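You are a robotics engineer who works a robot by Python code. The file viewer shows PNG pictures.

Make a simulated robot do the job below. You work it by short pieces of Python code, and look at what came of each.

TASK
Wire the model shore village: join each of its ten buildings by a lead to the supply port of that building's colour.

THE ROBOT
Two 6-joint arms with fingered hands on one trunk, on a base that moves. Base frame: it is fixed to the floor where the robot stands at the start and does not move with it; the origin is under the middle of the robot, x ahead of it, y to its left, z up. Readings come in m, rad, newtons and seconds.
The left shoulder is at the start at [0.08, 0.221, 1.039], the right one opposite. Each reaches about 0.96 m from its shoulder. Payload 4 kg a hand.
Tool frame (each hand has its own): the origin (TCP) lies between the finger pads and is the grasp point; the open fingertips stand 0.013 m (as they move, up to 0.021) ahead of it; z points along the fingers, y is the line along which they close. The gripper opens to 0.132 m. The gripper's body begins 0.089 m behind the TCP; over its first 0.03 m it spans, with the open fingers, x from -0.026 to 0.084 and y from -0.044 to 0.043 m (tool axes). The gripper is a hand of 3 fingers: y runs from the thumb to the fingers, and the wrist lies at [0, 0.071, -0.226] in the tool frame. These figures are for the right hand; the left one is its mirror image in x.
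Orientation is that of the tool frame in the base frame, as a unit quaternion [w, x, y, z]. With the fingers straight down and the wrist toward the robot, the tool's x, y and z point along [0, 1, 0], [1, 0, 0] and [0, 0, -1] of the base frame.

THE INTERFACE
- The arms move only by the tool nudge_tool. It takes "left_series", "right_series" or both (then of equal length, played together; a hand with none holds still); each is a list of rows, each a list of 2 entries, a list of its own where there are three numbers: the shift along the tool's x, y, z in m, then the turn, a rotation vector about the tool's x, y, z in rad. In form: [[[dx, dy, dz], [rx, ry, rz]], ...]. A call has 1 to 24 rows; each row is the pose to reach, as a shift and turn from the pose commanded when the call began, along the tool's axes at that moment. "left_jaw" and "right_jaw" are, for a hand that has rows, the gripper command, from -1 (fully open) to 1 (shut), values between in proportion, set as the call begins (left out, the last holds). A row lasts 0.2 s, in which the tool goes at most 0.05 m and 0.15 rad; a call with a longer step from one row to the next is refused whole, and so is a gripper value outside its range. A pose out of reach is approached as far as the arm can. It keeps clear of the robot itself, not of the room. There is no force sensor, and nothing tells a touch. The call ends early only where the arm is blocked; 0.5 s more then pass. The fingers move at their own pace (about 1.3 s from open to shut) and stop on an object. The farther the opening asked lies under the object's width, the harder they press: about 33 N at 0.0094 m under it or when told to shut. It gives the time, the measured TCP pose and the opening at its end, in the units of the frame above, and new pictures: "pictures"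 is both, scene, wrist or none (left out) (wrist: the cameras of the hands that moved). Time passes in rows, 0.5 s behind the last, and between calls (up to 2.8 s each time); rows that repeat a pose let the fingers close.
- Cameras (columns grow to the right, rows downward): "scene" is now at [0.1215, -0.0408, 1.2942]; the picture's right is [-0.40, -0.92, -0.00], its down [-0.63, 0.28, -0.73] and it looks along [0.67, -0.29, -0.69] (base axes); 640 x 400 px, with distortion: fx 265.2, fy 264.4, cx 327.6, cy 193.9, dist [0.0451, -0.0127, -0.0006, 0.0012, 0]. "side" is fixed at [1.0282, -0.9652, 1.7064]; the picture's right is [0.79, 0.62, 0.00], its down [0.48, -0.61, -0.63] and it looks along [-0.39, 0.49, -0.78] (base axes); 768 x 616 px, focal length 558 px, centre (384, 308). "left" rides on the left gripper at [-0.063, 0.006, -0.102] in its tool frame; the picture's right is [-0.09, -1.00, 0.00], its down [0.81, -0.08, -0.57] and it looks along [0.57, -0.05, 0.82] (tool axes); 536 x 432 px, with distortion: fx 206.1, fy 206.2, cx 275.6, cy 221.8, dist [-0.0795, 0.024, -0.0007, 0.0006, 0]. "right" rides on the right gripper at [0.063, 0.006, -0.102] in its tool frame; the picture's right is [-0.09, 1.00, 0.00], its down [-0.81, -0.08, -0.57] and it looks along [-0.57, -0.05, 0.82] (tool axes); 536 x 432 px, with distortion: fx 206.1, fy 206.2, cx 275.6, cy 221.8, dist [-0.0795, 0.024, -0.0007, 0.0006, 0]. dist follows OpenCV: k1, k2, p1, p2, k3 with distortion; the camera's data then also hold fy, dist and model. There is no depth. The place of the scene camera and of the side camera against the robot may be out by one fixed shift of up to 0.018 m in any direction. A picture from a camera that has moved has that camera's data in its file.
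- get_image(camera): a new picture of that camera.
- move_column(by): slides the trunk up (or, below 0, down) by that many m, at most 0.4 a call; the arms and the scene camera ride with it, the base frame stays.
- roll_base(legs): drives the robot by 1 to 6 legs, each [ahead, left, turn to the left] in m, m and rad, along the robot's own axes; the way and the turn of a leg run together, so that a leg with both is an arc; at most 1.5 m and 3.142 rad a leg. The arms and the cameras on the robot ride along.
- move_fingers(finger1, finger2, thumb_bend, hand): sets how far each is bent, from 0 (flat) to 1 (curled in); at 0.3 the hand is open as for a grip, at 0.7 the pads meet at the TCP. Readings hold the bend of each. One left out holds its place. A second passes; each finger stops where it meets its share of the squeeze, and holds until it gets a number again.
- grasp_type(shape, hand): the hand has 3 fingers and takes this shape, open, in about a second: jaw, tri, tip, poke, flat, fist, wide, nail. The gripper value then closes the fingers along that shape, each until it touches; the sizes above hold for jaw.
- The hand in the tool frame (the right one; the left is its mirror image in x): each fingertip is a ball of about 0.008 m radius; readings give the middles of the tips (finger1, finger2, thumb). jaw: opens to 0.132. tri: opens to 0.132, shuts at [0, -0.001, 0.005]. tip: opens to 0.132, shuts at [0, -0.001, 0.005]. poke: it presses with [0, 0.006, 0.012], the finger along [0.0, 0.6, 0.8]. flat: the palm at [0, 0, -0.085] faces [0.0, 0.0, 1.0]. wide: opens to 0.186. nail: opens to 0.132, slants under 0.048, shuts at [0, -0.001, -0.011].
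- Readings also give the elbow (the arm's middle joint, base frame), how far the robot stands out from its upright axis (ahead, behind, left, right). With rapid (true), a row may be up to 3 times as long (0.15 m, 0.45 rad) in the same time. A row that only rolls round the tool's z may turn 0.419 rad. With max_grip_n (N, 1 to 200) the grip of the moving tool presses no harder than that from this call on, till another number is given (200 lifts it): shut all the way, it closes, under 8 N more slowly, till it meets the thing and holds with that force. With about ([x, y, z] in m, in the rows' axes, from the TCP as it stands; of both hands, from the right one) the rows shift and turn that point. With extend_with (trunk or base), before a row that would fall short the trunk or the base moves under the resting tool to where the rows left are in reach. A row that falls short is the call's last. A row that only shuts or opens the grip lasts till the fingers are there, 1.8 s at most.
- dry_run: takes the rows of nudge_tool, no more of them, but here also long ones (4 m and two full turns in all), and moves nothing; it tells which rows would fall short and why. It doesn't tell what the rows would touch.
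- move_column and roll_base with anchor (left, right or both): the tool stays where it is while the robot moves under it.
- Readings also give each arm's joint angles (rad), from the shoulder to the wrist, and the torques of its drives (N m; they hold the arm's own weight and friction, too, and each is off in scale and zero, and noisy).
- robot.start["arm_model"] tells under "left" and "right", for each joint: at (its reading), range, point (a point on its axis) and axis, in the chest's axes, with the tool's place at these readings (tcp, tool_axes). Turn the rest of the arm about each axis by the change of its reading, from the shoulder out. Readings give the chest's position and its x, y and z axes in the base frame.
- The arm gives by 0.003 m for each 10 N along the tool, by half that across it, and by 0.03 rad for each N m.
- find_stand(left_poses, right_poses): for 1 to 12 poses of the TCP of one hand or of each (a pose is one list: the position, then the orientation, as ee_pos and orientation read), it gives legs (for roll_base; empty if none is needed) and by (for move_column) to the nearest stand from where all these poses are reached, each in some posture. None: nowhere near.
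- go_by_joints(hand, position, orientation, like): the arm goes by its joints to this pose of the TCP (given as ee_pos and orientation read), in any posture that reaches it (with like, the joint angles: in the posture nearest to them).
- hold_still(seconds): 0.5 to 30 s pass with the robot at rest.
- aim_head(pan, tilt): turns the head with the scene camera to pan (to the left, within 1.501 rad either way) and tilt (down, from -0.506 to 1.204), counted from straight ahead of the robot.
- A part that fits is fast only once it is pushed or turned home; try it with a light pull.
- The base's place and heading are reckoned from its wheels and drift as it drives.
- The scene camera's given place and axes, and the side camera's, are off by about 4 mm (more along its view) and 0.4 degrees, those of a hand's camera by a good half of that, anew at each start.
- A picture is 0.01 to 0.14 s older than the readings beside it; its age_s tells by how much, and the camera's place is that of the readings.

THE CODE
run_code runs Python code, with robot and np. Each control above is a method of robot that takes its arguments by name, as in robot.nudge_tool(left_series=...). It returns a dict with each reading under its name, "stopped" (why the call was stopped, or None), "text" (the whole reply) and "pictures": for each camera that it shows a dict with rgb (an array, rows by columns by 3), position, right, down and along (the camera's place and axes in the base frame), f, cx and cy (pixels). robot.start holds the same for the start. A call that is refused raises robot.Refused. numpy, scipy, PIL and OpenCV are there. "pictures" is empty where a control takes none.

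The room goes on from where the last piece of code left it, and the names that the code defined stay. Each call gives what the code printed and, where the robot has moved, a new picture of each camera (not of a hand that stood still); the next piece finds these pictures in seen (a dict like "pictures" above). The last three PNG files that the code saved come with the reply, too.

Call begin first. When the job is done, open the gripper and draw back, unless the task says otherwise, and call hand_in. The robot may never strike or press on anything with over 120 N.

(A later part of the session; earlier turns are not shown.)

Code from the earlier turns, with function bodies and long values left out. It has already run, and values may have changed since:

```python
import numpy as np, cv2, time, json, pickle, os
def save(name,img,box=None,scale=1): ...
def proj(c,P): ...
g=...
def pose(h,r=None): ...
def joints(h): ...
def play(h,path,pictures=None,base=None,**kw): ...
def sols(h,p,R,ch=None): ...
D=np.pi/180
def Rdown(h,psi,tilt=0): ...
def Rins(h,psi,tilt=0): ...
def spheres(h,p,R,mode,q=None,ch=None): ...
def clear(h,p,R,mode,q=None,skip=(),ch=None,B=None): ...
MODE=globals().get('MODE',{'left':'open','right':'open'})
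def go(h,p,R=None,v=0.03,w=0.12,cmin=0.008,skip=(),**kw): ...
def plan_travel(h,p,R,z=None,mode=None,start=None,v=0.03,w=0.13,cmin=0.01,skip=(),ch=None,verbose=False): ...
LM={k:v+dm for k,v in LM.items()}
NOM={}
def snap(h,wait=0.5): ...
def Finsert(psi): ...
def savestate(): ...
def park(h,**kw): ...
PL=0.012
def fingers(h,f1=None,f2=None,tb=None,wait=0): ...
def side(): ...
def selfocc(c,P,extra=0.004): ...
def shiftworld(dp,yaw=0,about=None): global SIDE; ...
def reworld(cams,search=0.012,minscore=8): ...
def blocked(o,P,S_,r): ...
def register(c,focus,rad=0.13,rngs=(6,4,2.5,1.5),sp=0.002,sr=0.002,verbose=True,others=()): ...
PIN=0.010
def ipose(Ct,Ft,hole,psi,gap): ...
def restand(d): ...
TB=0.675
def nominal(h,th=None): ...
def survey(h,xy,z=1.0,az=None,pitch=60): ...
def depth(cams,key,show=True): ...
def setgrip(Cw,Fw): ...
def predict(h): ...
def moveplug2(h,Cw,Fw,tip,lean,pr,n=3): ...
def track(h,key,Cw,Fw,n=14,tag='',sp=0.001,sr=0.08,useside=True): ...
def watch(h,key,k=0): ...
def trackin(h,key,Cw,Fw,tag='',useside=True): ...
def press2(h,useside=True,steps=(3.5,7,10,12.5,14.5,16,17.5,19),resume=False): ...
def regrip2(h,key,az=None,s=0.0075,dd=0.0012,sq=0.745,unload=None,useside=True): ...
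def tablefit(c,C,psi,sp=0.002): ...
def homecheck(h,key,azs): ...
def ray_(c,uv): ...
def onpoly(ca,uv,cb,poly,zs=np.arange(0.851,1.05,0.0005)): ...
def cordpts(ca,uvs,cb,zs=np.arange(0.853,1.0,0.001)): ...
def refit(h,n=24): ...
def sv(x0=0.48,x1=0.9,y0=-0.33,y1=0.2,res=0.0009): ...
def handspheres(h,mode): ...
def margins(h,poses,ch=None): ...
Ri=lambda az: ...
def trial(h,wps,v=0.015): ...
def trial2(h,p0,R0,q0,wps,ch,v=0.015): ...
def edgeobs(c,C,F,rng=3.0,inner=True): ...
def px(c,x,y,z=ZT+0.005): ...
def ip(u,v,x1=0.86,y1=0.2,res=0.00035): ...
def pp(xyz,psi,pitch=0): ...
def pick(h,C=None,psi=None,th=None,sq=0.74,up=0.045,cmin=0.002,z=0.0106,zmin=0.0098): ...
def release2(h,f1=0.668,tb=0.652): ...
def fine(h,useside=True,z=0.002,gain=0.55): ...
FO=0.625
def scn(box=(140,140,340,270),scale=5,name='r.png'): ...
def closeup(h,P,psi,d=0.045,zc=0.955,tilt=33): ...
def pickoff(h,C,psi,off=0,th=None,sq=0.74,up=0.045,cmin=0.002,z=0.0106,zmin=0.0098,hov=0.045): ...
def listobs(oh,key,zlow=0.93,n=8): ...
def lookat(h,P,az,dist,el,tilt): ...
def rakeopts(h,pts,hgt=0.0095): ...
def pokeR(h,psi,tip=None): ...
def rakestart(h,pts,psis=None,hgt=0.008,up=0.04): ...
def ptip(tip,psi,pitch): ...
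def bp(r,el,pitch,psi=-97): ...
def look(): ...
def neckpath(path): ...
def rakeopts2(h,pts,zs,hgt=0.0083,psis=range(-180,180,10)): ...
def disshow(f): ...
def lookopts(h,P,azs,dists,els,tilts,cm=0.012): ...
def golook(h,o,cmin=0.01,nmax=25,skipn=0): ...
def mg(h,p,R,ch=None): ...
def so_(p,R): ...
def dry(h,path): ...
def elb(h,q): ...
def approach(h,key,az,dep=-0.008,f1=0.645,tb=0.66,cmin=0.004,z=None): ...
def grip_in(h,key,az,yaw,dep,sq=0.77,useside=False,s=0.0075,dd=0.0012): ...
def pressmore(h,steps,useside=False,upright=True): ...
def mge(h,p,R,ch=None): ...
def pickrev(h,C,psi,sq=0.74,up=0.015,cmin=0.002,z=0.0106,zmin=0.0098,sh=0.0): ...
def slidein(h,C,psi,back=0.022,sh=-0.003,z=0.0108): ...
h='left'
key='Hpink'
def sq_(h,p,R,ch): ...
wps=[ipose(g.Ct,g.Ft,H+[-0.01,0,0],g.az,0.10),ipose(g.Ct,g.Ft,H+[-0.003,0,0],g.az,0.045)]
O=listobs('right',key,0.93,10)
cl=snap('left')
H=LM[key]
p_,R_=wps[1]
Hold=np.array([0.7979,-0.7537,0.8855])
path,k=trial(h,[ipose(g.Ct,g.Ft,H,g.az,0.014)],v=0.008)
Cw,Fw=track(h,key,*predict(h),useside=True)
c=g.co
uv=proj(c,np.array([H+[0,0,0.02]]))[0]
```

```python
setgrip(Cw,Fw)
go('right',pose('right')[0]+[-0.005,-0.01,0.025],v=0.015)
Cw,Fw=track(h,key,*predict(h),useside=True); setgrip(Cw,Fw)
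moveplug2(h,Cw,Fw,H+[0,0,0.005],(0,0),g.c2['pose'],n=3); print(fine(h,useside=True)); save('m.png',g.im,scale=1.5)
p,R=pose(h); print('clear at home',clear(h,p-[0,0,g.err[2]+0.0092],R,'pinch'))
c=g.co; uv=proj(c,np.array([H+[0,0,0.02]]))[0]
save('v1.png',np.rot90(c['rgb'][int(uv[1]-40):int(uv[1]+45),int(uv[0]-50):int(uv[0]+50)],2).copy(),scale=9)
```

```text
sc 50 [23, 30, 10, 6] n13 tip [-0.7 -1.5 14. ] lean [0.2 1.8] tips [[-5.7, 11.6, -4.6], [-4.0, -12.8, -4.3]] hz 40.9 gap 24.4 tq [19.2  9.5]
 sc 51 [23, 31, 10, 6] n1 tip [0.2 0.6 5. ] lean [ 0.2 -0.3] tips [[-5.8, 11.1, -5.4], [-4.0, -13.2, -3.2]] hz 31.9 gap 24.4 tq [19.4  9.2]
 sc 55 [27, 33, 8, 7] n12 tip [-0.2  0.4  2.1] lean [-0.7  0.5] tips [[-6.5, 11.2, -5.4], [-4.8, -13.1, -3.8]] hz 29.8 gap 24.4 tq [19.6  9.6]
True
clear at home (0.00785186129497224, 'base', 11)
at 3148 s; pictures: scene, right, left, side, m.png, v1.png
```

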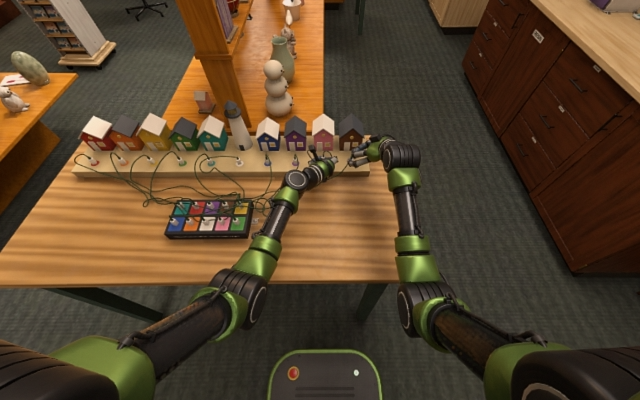

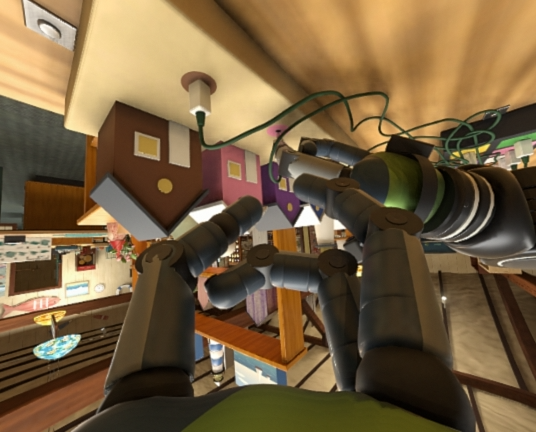

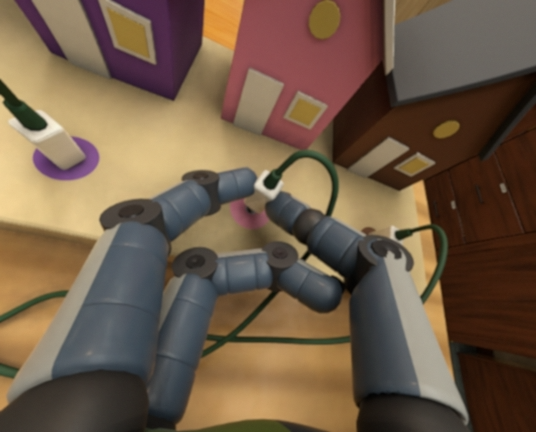

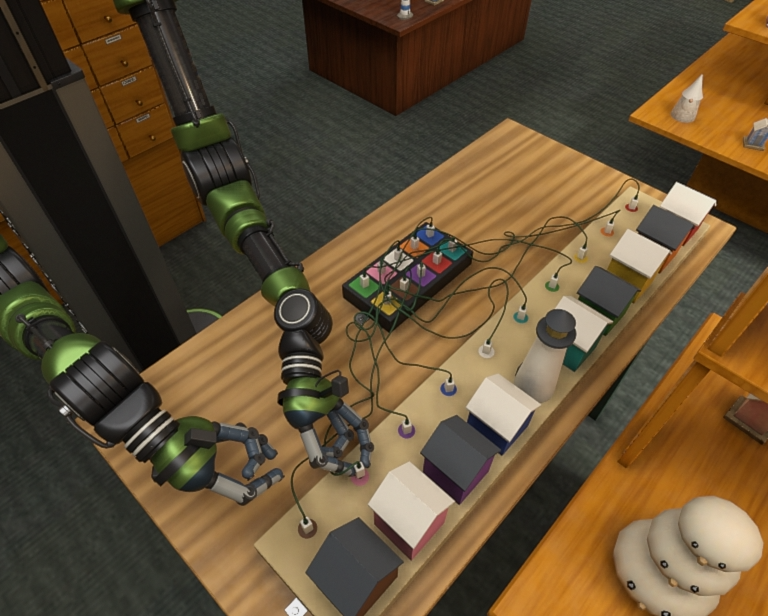

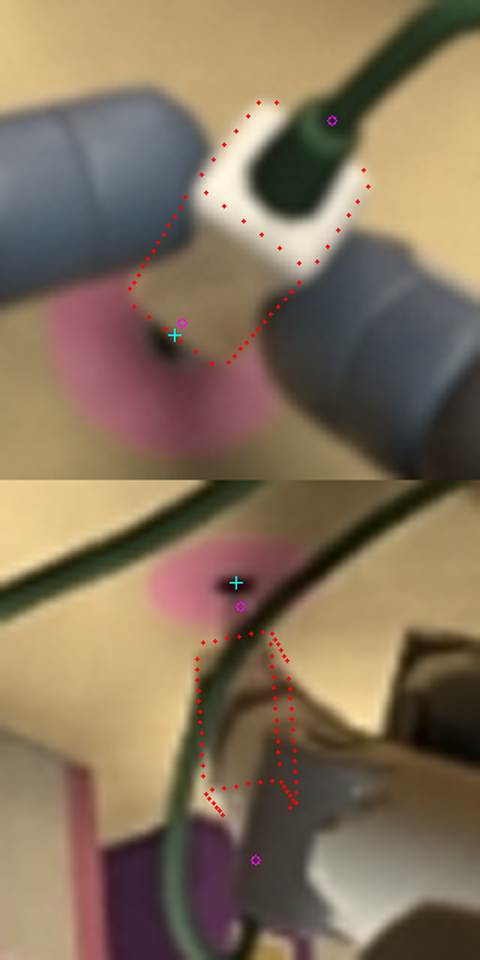

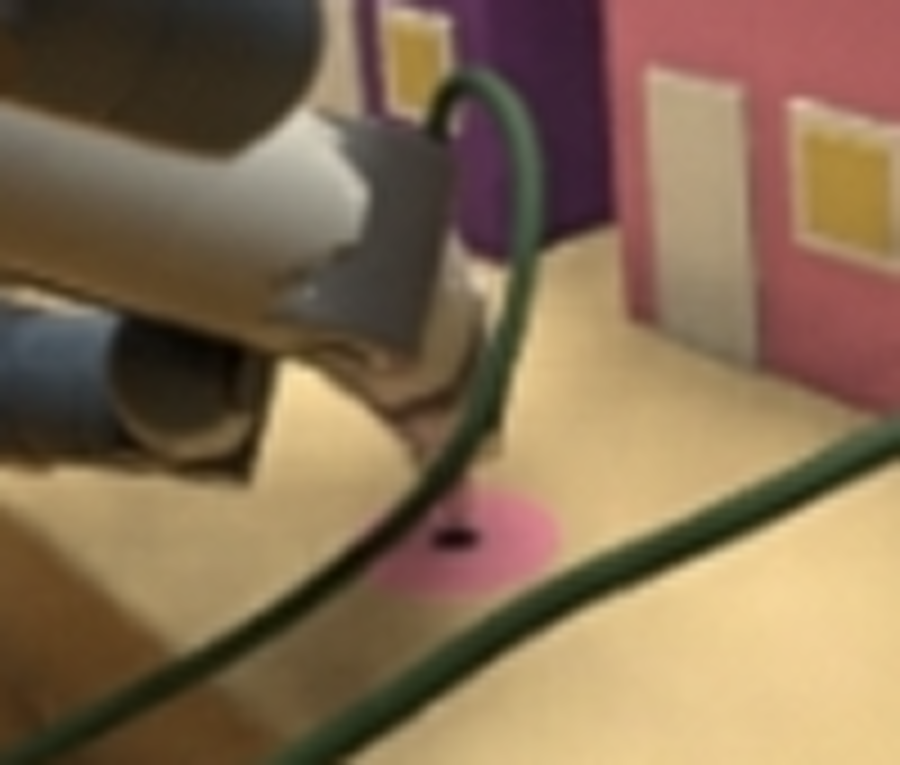

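```python
ok=press2(h,useside=True); print(ok,g.pressed,g.dz,g.r[h+'_bend'])
```

```text
3.5 sc 44 n6 tip [-0.3  0.2 -1.9] lean [-1.5 -0.5] yaw -30 tips [[-6.3, 11.2, -5.5], [-4.1, -13.0, -3.4]] hz 25.4 gap 24.4 tq [18.6  8.6]
 7.0 sc 43 n6 tip [-0.2  0.  -3.8] lean [-1.8 -0.3] yaw -31 tips [[-6.2, 11.1, -5.7], [-4.1, -13.1, -3.2]] hz 23.5 gap 24.4 tq [17.2  7.5]
10.0 sc 43 n6 tip [-0.3  0.1 -4.8] lean [-1.1 -0.2] yaw -31 tips [[-5.7, 11.1, -5.4], [-3.7, -13.1, -3.1]] hz 22.0 gap 24.4 tq [15.6  5.3]
12.5 sc 42 n6 tip [-0.2  0.  -6. ] lean [-0.7 -0.3] yaw -29 tips [[-5.7, 11.3, -5.1], [-3.6, -13.0, -3.4]] hz 20.7 gap 24.4 tq [13.6  4.4]
14.5 sc 42 n6 tip [-0.2  0.1 -5.9] lean [-0.5 -0. ] yaw -31 tips [[-5.4, 11.1, -5.3], [-3.4, -13.1, -3.0]] hz 20.6 gap 24.4 tq [13.5  3.8]
16.0 sc 34 n5 tip [ -0.1  -0.1 -10.2] lean [-0.6 -0.8] yaw -32 tips [[-5.8, 11.1, -5.8], [-3.6, -13.0, -2.9]] hz 16.5 gap 24.4 tq [14.   5.2]
True 16 -11.175349025989156 [0.66, 1.0, 0.79]
at 3155 s; pictures: scene, left, side, m.png
```

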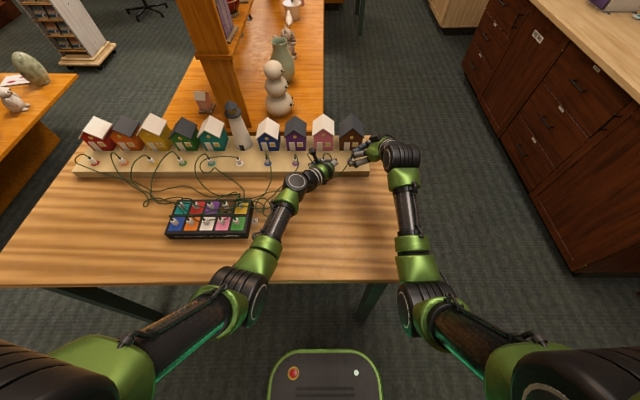

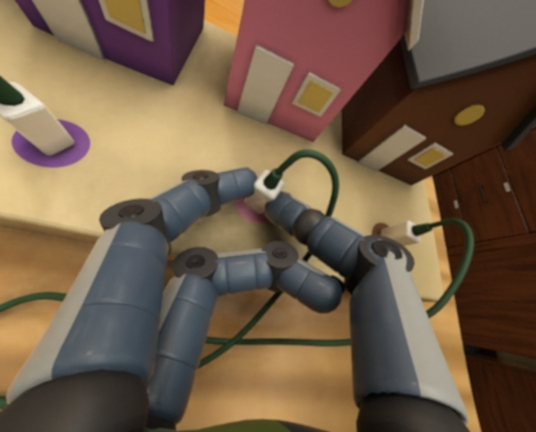

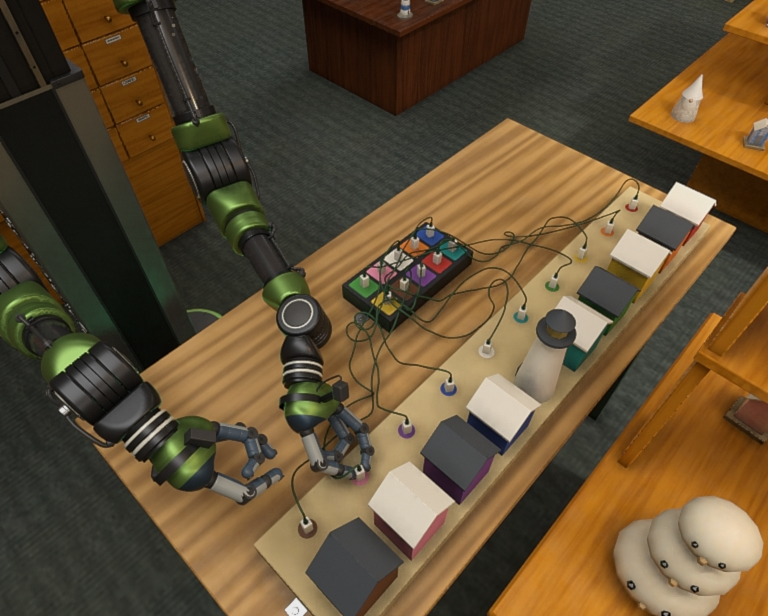

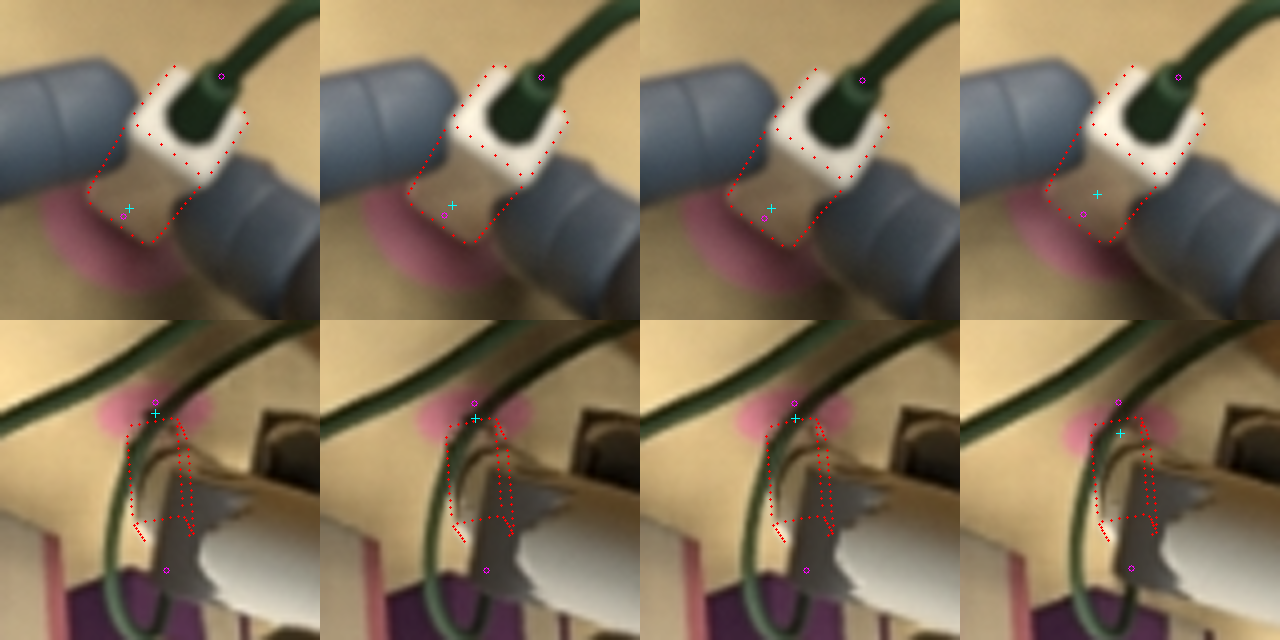

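```python
g.pressed-=1.0; release2(h,f1=0.61,tb=0.72); g.tight=False
go(h,pose(h)[0]+[-0.03,0.015,0.03],v=0.012,cmin=0.003)
c=snap('right'); cl=snap('left')
for k_ in ('Hpink','Hbrown','Hpurple'): depth([c],k_); depth([c,cl],k_)
uv=proj(c,np.array([H+[0,0,0.02]]))[0]
save('v1.png',np.rot90(c['rgb'][int(uv[1]-95):int(uv[1]+45),int(uv[0]-110):int(uv[0]+50)],2).copy(),scale=6)
```

```text
gap 32.4 [0.61, 1.0, 0.72]
seated Hpink tip [-0.6 -1.2 -8.9] lean [-2.5 -3.9] rms 1.19 reg 56
Hpink sc 19.0 depth [-7.6, -7.5, -8.4, -7.6, -8.5] sd 0.43 yaw -29 lean [-1.2  0.5] dist [0.27] reg [69]
Hpink sc 40.0 depth [-8.7, -8.7, -8.6, -9.1, -8.6] sd 0.28 yaw 60 lean [-2. -1.] dist [0.27, 0.22] reg [69, 60]
Hbrown sc 38.1 depth [-9.0, -9.0, -9.0, -9.0, -9.0] sd 0.37 yaw -19 lean [ 1.  -0.5] dist [0.2] reg [46]
Hbrown sc 58.1 depth [-9.2, -9.3, -9.3, -9.3, -9.2] sd 0.15 yaw -19 lean [ 1.4 -0.4] dist [0.2, 0.26] reg [46, 36]
Hpurple sc 28.9 depth [-7.9, -8.0, -8.0] sd 0.33 yaw -39 lean [ 2.1 -1.7] dist [0.35] reg [47]
Hpurple sc 46.3 depth [-8.3, -8.3, -8.3, -8.3, -8.3] sd 0.23 yaw -43 lean [0.6 1.3] dist [0.35, 0.22] reg [47, 62]
at 3162 s; pictures: scene, left, side, s.png, v1.png
```

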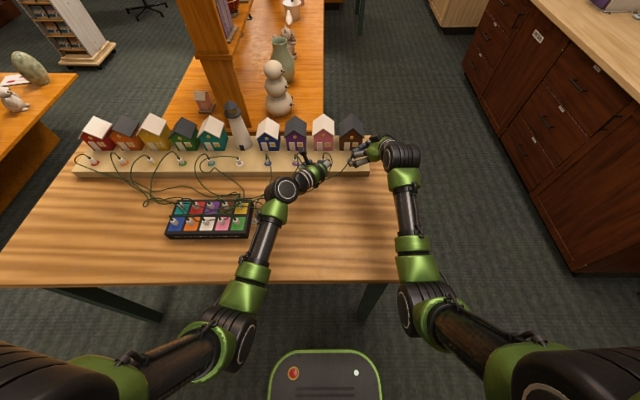

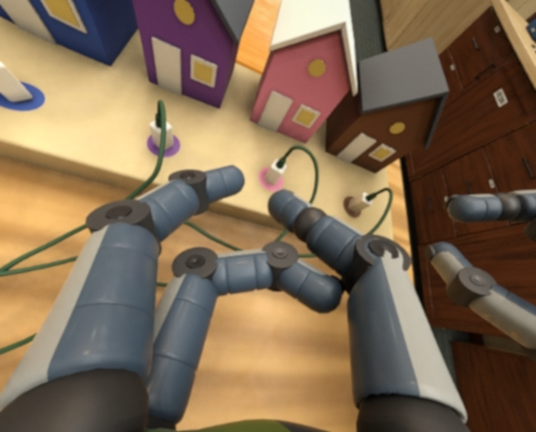

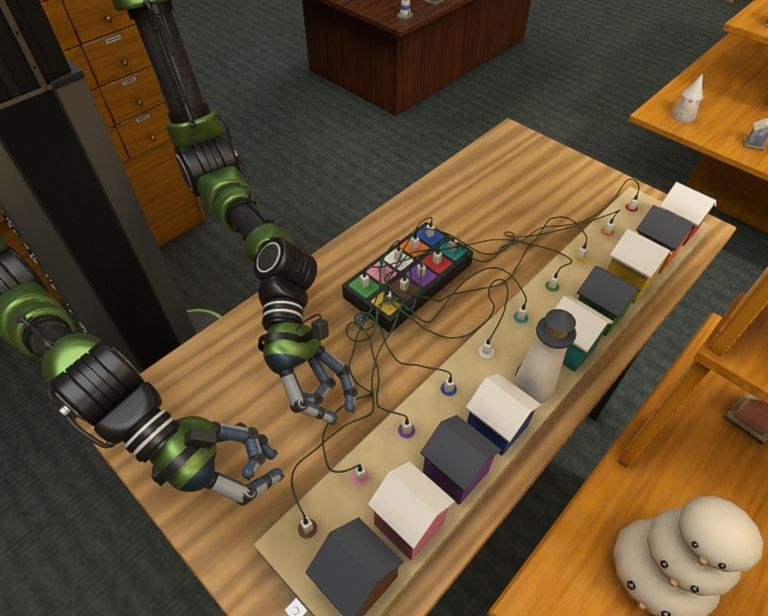

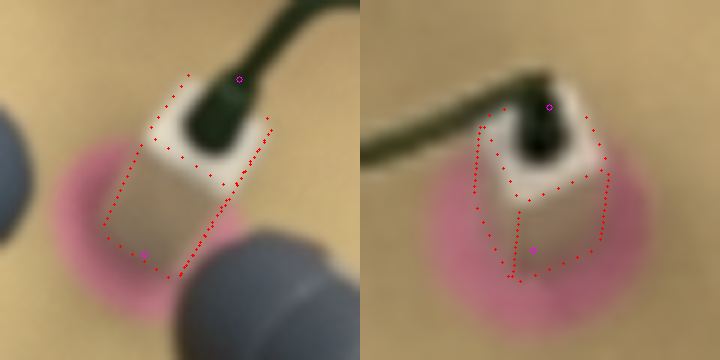

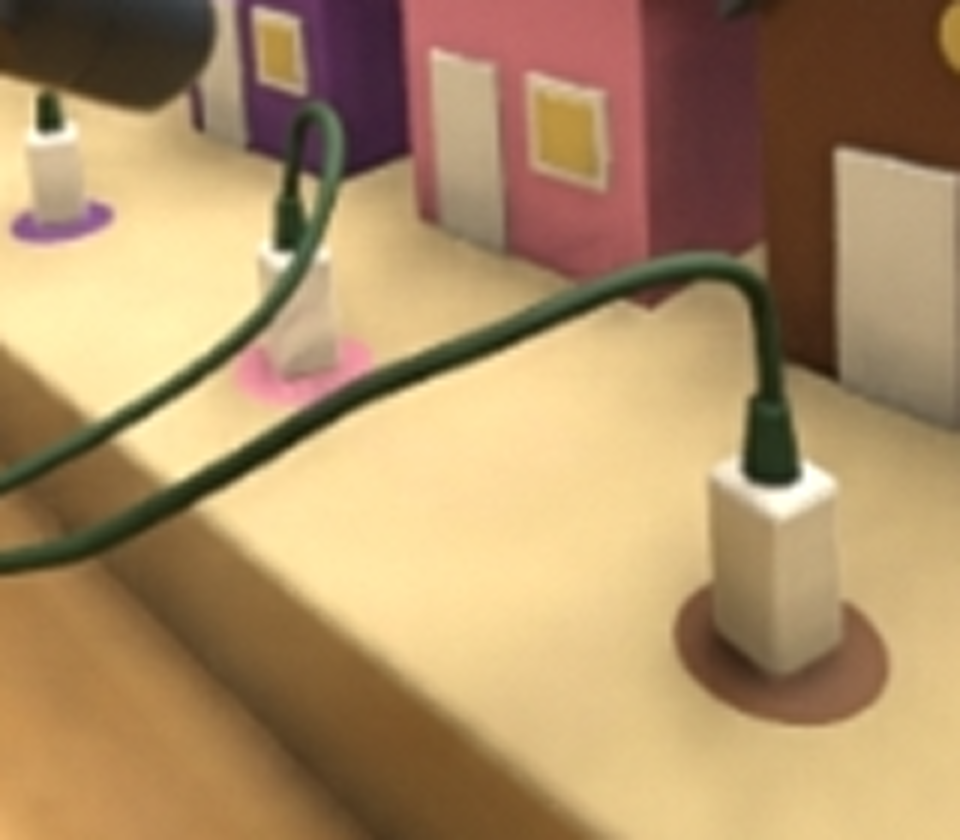

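```python
g.useobs=False; savestate()
go('left',pose('left')[0]+[-0.02,0.0,0.09],v=0.02); park('left'); fingers('left',FO,None,TB)
go('right',pose('right')[0]+[-0.03,0.0,0.05],v=0.02)
RES={}
def lookopts2(h,P,azs,dists,els,tilts,zlow=0.955,cm=0.02):
    out=[]
    for az in azs:
        for dist in dists:
            for el in els:
                d=np.array([np.cos(az*D)*np.cos(el*D),np.sin(az*D)*np.cos(el*D),-np.sin(el*D)])
                for fam,t in tilts:
                    for dy in (-30,0,30):
                        R=(Rdown if fam=='d' else Rins)(h,(az+dy)*D,t*D); cam=P-d*dist; p=cam-R@NOM[h][0]; dc=(R@NOM[h][1]).T@d
                        if dc[2]<0.3 or abs(dc[0]/dc[2])>0.8 or not(-0.8<dc[1]/dc[2]<0.6): continue
                        so=[(m,q) for m,q in sols(h,p,R) if m>0.15 and q[5]<-0.25]
                        if not so: continue
                        m,q=so[0]; S,r=spheres(h,p,R,MODE[h],q)
                        if (S[:,2]-r).min()<zlow: continue
                        if min(blocked(cam,P+[0,0,z],S[:21],r[:21]) for z in (0,0.03))<0.012: continue
                        cl=clear(h,p,R,MODE[h],q)
                        if cl[0]<cm: continue
                        out.append((dist/0.05+el/10+0.1*np.abs(q-joints(h)).sum(),p,R,dict(az=az,dist=dist,el=el,fam=fam,t=t,dy=dy,m=round(m,2),cl=(round(cl[0],3),)+cl[1:],low=round((S[:,2]-r).min(),3),uv=(dc[:2]/dc[2]).round(2))))
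    out.sort(key=lambda o:o[0]); return out
for k_ in ('Hpink','Hpurple','Hblue'):
    o=lookopts2('right',LM[k_],(-10,10,30),(0.18,0.21,0.25),(20,25,30,35),[('d',50),('d',65),('i',0),('i',-15)])
    print(k_,[x[3] for x in o[:2]])
```

```text
Hpink [{'az': 30, 'dist': 0.25, 'el': 25, 'fam': 'd', 't': 65, 'dy': 30, 'm': 0.63, 'cl': (0.119, 'table', 23), 'low': 0.966, 'uv': array([-0.63, -0.72])}, {'az': 30, 'dist': 0.25, 'el': 25, 'fam': 'd', 't': 65, 'dy': 0, 'm': 0.84, 'cl': (0.094, 'Hbrown', 14), 'low': 0.965, 'uv': array([-0. , -0.7])}]
Hpurple [{'az': 30, 'dist': 0.25, 'el': 25, 'fam': 'd', 't': 65, 'dy': 30, 'm': 0.93, 'cl': (0.119, 'table', 23), 'low': 0.97, 'uv': array([-0.63, -0.72])}, {'az': 30, 'dist': 0.25, 'el': 25, 'fam': 'd', 't': 65, 'dy': 0, 'm': 0.95, 'cl': (0.094, 'Hpink', 14), 'low': 0.97, 'uv': array([-0. , -0.7])}]
Hblue [{'az': 30, 'dist': 0.25, 'el': 25, 'fam': 'd', 't': 65, 'dy': 30, 'm': 1.08, 'cl': (0.099, 'Syellow', 2), 'low': 0.97, 'uv': array([-0.63, -0.72])}, {'az': 30, 'dist': 0.25, 'el': 25, 'fam': 'd', 't': 65, 'dy': 0, 'm': 1.11, 'cl': (0.094, 'Hpurple', 14), 'low': 0.97, 'uv': array([-0. , -0.7])}]
at 3171 s; pictures: scene, right, left, side
```

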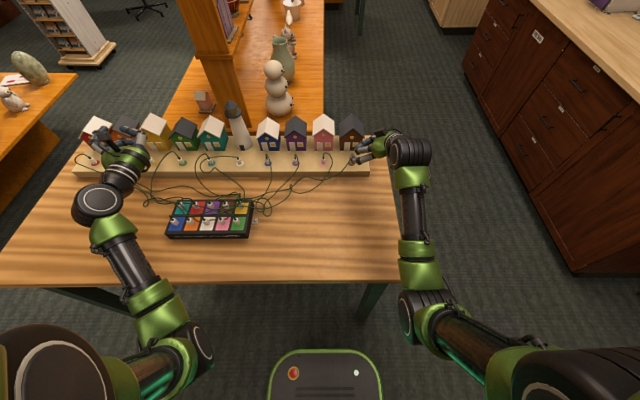

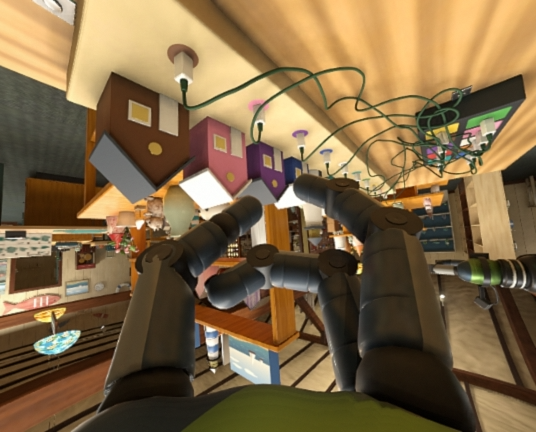

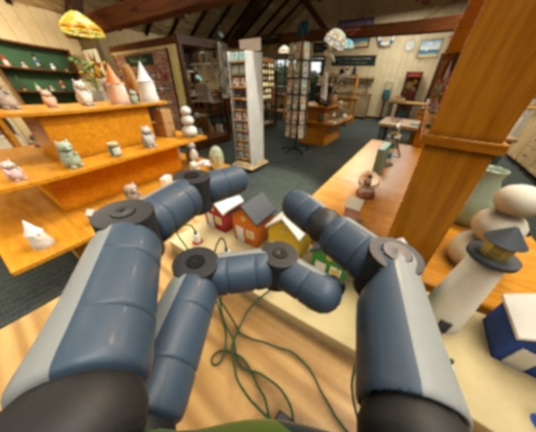

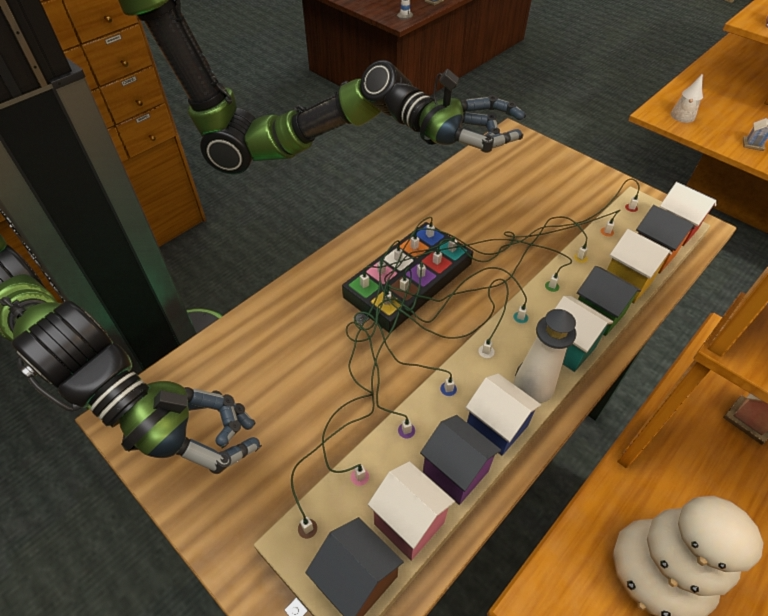

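```python
VIEWS=[]
def visit(h,k_,azs=(10,30),dists=(0.21,0.25),els=(25,30),zlow=0.947):
    o=lookopts2(h,LM[k_],azs,dists,els,[('d',50),('d',65)],zlow=zlow)
    for x in o[:12]:
        path,k=plan_travel(h,x[1],x[2],cmin=0.02)
        if path is None: continue
        lo=min((lambda S,r:(S[:,2]-r).min())(*spheres(h,p,R,MODE[h])) for p,R in path)
        if lo<zlow-0.003: continue
        r=play(h,path); c=snap(h); VIEWS.append(c); print(k_,x[3]); return c
    print(k_,'no view')
def crop(c,k_,mm=26,n=300):
    H=LM[k_]; P=H+[0,0,0.012]; uv=proj(c,np.array([P,P+[0,0,0.01]])); up=uv[1]-uv[0]; s=np.linalg.norm(P-c['position'])/c['f']*1000
    ang=np.degrees(np.arctan2(up[0],-up[1])); sc=n/(2*mm/s); M=cv2.getRotationMatrix2D(tuple(map(float,uv[0])),ang,sc); M[:,2]+=np.array([n/2,n/2])-uv[0]
    im=cv2.warpAffine(np.ascontiguousarray(c['rgb']),M,(n,n),flags=cv2.INTER_CUBIC); cv2.putText(im,k_,(4,16),0,0.55,(0,0,255),1); return im
for k_ in ('Hbrown','Hpink','Hpurple','Hblue','Hwhite'):
    visit('right',k_,zlow=0.947 if k_ in('Hbrown','Hpink','Hpurple') else 0.965)
def report(keys,dmax=0.3):
    ims=[]
    for k_ in keys:
        cs=[]
        for c in VIEWS:
            d=np.linalg.norm(c['position']-LM[k_]); uv=proj(c,np.array([LM[k_]+[0,0,0.01]]))[0]
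            if d<dmax and 25<uv[0]<510 and 25<uv[1]<400 and (LM[k_]-c['position'])@c['along']>0 and not selfocc(c,LM[k_]+[0,0,0.01]): cs.append((d,c))
        cs=[c for d,c in sorted(cs,key=lambda t:t[0])][:3]
        if not cs: print(k_,'unseen'); continue
        for c in cs: depth([c],k_)
        if len(cs)>1: print('  all:',end=' '); depth(cs,k_)
        ims.append(np.vstack([crop(c,k_) for c in (cs+cs)[:2]]))
    save('v1.png',np.hstack(ims))
report(('Hwhite','Hblue','Hpurple','Hpink','Hbrown'))
```

```text
Hbrown {'az': 10, 'dist': 0.21, 'el': 25, 'fam': 'd', 't': 65, 'dy': 30, 'm': 0.86, 'cl': (0.089, 'Hbrown', 15), 'low': 0.954, 'uv': array([-0.63, -0.72])}
Hpink {'az': 10, 'dist': 0.21, 'el': 25, 'fam': 'd', 't': 65, 'dy': 30, 'm': 0.94, 'cl': (0.089, 'Hpink', 15), 'low': 0.954, 'uv': array([-0.63, -0.72])}
Hpurple {'az': 10, 'dist': 0.21, 'el': 25, 'fam': 'd', 't': 65, 'dy': 30, 'm': 1.1, 'cl': (0.089, 'Hpurple', 15), 'low': 0.954, 'uv': array([-0.63, -0.72])}
Hblue {'az': 30, 'dist': 0.25, 'el': 25, 'fam': 'd', 't': 65, 'dy': 0, 'm': 1.11, 'cl': (0.094, 'Hpurple', 14), 'low': 0.97, 'uv': array([-0. , -0.7])}
Hwhite {'az': 30, 'dist': 0.25, 'el': 25, 'fam': 'd', 't': 65, 'dy': 0, 'm': 1.05, 'cl': (0.083, 'Syellow', 23), 'low': 0.97, 'uv': array([-0. , -0.7])}
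Hwhite sc 34.8 depth [-9.4, -9.4, -9.4, -9.4, -9.4] sd 0.25 yaw 13 lean [-1.9 -1.3] dist [0.25] reg [79]
Hblue sc 32.6 depth [-8.6, -8.6, -8.6, -8.6, -8.6] sd 0.25 yaw 48 lean [-1.2  0.6] dist [0.21] reg [61]
Hblue sc 35.6 depth [-8.4, -8.4, -8.4, -8.4, -8.4] sd 0.24 yaw 50 lean [-1.4  0.6] dist [0.25] reg [88]
Hblue sc 37.2 depth [-8.2, -8.1, -8.1, -8.1, -8.0] sd 0.22 yaw -38 lean [-1.5  0.9] dist [0.26] reg [83]
  all: Hblue sc 104.5 depth [-8.4, -8.4, -8.4, -8.4, -8.4] sd 0.11 yaw -40 lean [-1.8  0.7] dist [0.21, 0.25, 0.26] reg [61, 88, 83]
Hpurple sc 29.7 depth [-8.9, -8.9, -8.9, -8.9, -8.9] sd 0.22 yaw -32 lean [0.1 0.4] dist [0.21] reg [44]
Hpurple sc 28.6 depth [-9.4, -9.2, -9.3, -9.3, -9.3] sd 0.26 yaw 45 lean [-2.3 -2.1] dist [0.21] reg [54]
Hpurple sc 34.4 depth [-8.8, -8.8, -8.8, -8.8, -8.7] sd 0.21 yaw 55 lean [-1.4  0. ] dist [0.26] reg [60]
  all: Hpurple sc 85.8 depth [-8.9, -8.9, -8.9, -8.9, -8.9] sd 0.13 yaw -36 lean [-1.1 -0.4] dist [0.21, 0.21, 0.26] reg [44, 54, 60]
Hpink sc 27.6 depth [-8.6, -8.6, -8.6, -8.6, -8.6] sd 0.22 yaw -28 lean [ 1. -2.] dist [0.21] reg [49]
Hpink sc 22.1 depth [-8.4, -8.2, -8.5, -8.5] sd 0.25 yaw -48 lean [ 0.9 -1.6] dist [0.26] reg [61]
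  all: Hpink sc 48.4 depth [-8.7, -8.7] sd 0.14 yaw 44 lean [-0.1 -2.6] dist [0.21, 0.26] reg [49, 61]
Hbrown sc 34.1 depth [-8.6, -8.5, -8.6, -8.6, -8.5] sd 0.21 yaw 70 lean [-0.4 -1.8] dist [0.21] reg [43]
at 3180 s; pictures: scene, right, side, v1.png
```

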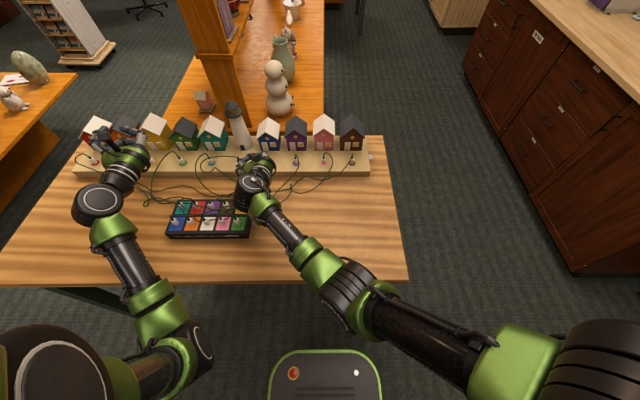

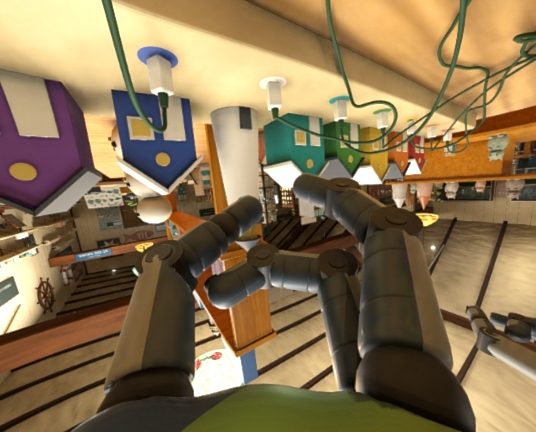

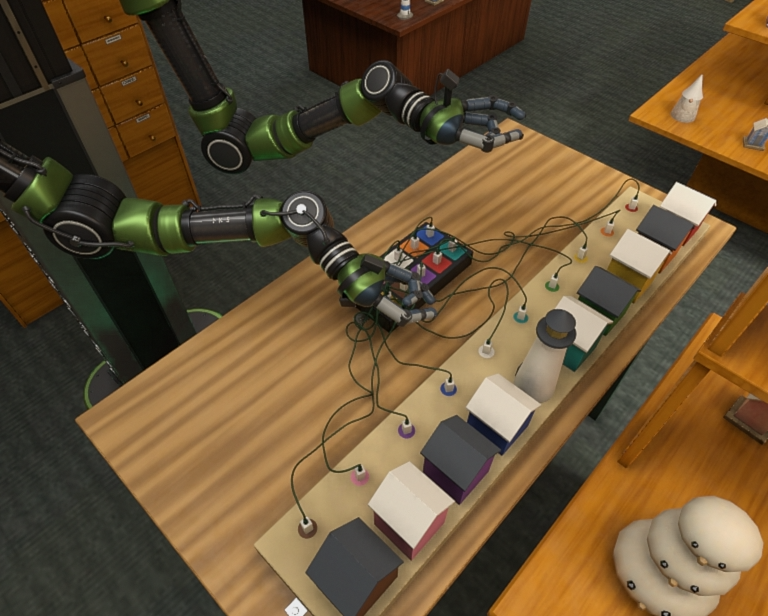

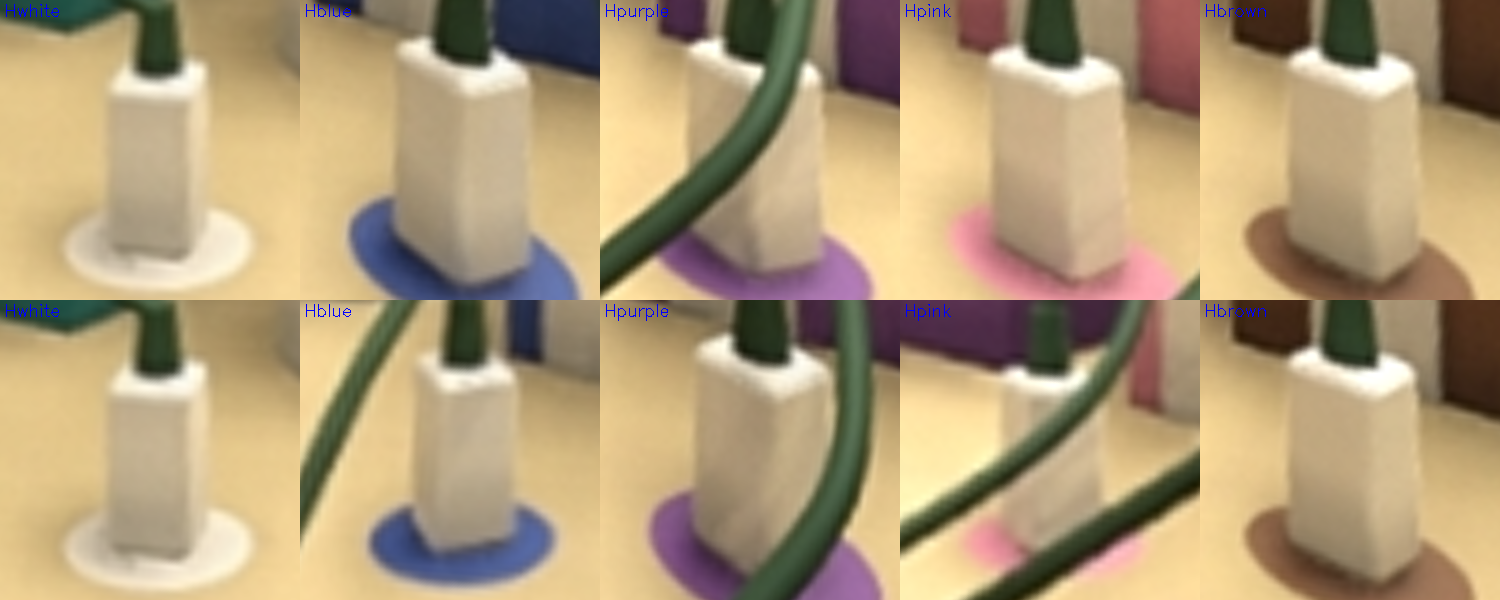

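```python
go('right',pose('right')[0]+[0,-0.06,0.05],v=0.02); park('right'); restand([0,0,0.06])
h='left'; key='Spink'; H=LM[key]; Ct,Ft=nominal(h)
print(mge(h,*ipose(Ct,Ft,H,-8*D,-0.009)), mge(h,*ipose(Ct,Ft,H+[-0.032,0.004,0],-8*D,0.007)))
c1=survey('right',(0.52,-0.42),1.08); c2=register(c1,'Spink',verbose=True); print(c2['shift'])
```

```text
stand [-0.7882 -0.3652  1.4614]
(0.65, 1.67, [0.05, 0.2]) (0.58, 1.78, [0.03, 0.18])
reg right n 205 / 212 focus 28 shift [-1.   1.5  0.3  0.2 -0.2  1.4]
[-0.001   0.0015  0.0003  0.0002 -0.0002  0.0014]
at 3197 s; pictures: scene, right, left, side
```

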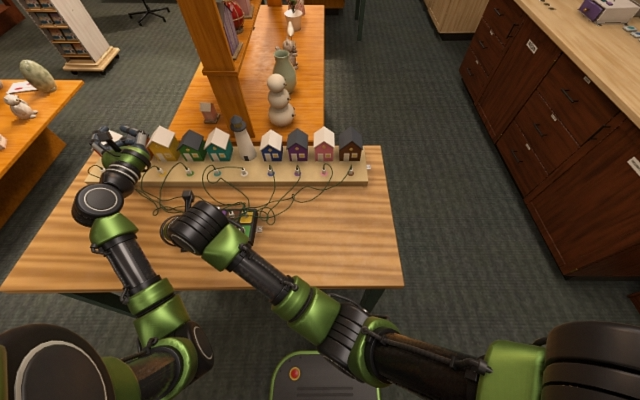

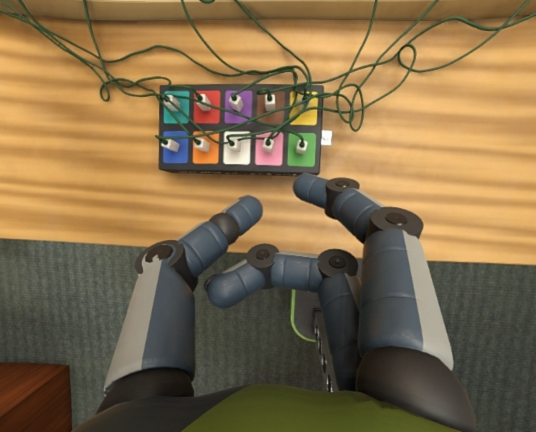

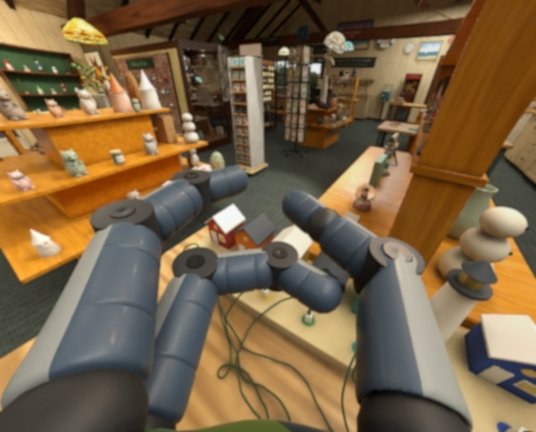

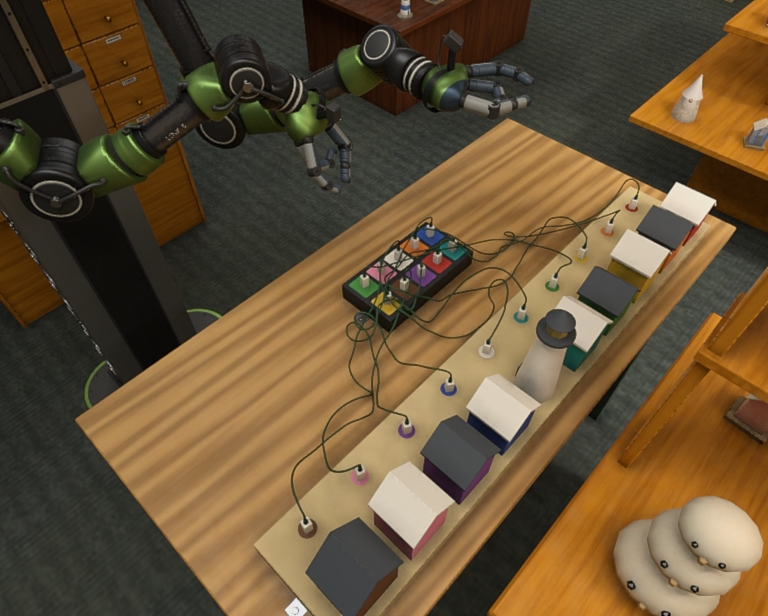

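```python
shiftworld(-c2['shift'][:3]*[1,1,0]); H=LM[key]
survey('right',(0.55,-0.72),1.08)
approach('left',key,-8*D,dep=-0.0074,z=1.05)
O=listobs('right',key,0.89,8)
for p,R in O: print(mge('right',p,R))
```

```text
0.396 (0.0225, 'Spink', 14) 0.209
0 5.4 {'daz': 95, 'el': 25, 'dist': 0.21, 'fam': 'd', 't': 50, 'dy': -30, 'm': 0.84, 'a': 0.04, 'cl': (0.03634649908616232, 'Sgreen', 2)} cam [ 0.487 -0.58   0.98 ] low [ 0.58  -0.51   0.951] 0.943
1 5.6 {'daz': 80, 'el': 40, 'dist': 0.21, 'fam': 'i', 't': 30, 'dy': 0, 'm': 0.93, 'a': 0.036, 'cl': (0.03183090748893477, 'supply', 0)} cam [ 0.466 -0.53   1.026] low [ 0.491 -0.471  0.917] 0.909
2 5.7 {'daz': 95, 'el': 32, 'dist': 0.21, 'fam': 'd', 't': 50, 'dy': -30, 'm': 0.8, 'a': 0.043, 'cl': (0.04512978848564284, 'Sgreen', 1)} cam [ 0.493 -0.57   1.002] low [ 0.585 -0.499  0.973] 0.965
3 5.7 {'daz': 95, 'el': 40, 'dist': 0.21, 'fam': 'i', 't': 30, 'dy': 0, 'm': 0.58, 'a': 0.044, 'cl': (0.02908084148649688, 'supply', 14)} cam [ 0.501 -0.554  1.026] low [ 0.509 -0.491  0.917] 0.909
4 5.8 {'daz': 80, 'el': 25, 'dist': 0.25, 'fam': 'i', 't': 10, 'dy': 30, 'm': 0.4, 'a': 0.061, 'cl': (0.04412807534641244, 'table', 27)} cam [ 0.422 -0.579  0.997] low [ 0.458 -0.722  0.955] 0.895
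5 5.8 {'daz': 80, 'el': 25, 'dist': 0.25, 'fam': 'i', 't': 10, 'dy': 0, 'm': 0.97, 'a': 0.061, 'cl': (0.04412807534641244, 'table', 27)} cam [ 0.422 -0.579  0.997] low [ 0.381 -0.721  0.955] 0.895
6 5.9 {'daz': 95, 'el': 40, 'dist': 0.21, 'fam': 'i', 't': 30, 'dy': 30, 'm': 0.16, 'a': 0.036, 'cl': (0.03617517418262743, 'supply', 2)} cam [ 0.501 -0.554  1.026] low [ 0.476 -0.495  0.917] 0.909
7 5.9 {'daz': 95, 'el': 25, 'dist': 0.25, 'fam': 'i', 't': 10, 'dy': 0, 'm': 0.56, 'a': 0.071, 'cl': (0.04412807534641244, 'table', 27)} cam [ 0.471 -0.613  0.997] low [ 0.468 -0.76   0.955] 0.895
(0.84, 1.41, [0.16, -0.11])
(0.93, 1.4, [0.14, -0.17])
(0.8, 1.42, [0.17, -0.1])
(0.58, 1.2, [0.19, -0.15])
(0.4, 1.02, [0.18, -0.16])
(0.97, 1.28, [0.11, -0.2])
(0.16, 0.76, [0.28, -0.11])
(0.56, 1.04, [0.18, -0.17])
at 3205 s; pictures: scene, right, left, side
```

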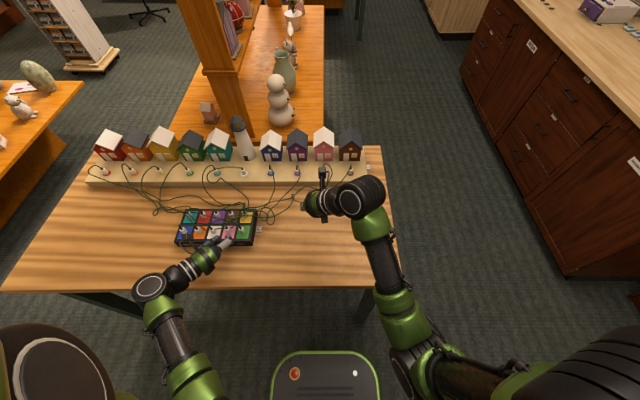

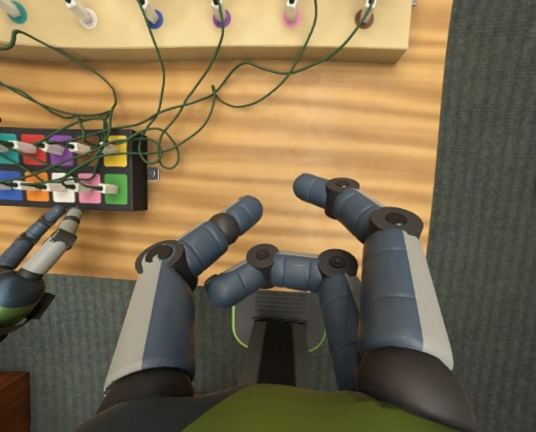

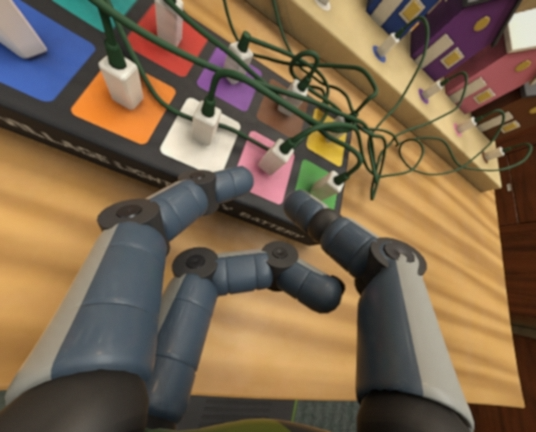

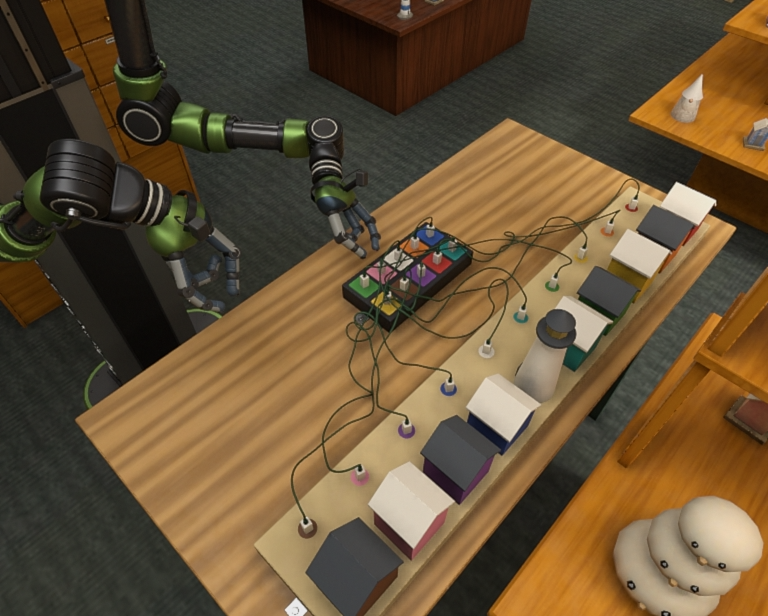

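```python
p,R=O[5]; p=p+[-0.03,0.035,0]
path,k=plan_travel('right',p,R,cmin=0.02); print(k if path else k[:3]); r=play('right',path); assert not r.get('bad')
c=snap('right'); depth([c,snap('left')],key); g.useobs=True
grip_in(h,key,-8*D,-22*D,-0.0074,sq=0.765); print(g.r[h+'_bend'])
```

```text
{'m': 0.406, 'c': (0.0471, 'table', 11), 'a': 0.049, 'q': array([-0.7373, -0.0107,  0.    ,  1.2994,  1.6231, -0.9103, -0.1441])}
Spink sc 67.7 depth [-7.0, -7.0, -7.0, -7.0, -7.0] sd 0.12 yaw -19 lean [-0.2  2.2] dist [0.25, 0.16] reg [112, 135]
loose sc 50 n6 tip [ 0.3  0.4 -6.8] lean [-0.5  2.1] yaw -19 tips [[-15.4, 11.5, -39.4], [-20.9, -20.9, -33.2]] hz 34.0 gap 33.5 tq [7.1 8.8]
thumb err [-0.1  1.8 -0.1]
thumb err [-0.   0.7  1. ]
thumb err [-0.   0.6 -1.1]
regrip sc 23 n6 tip [-0.2  0.2 -6.9] lean [-0.5  4.4] yaw -16 tips [[-9.5, 11.4, -3.1], [-8.8, -12.8, -0.4]] hz 24.1 gap 24.3 tq [ 9.3 10. ]
[0.72, 1.0, 0.65]
at 3220 s; pictures: scene, right, left, side, m.png
```

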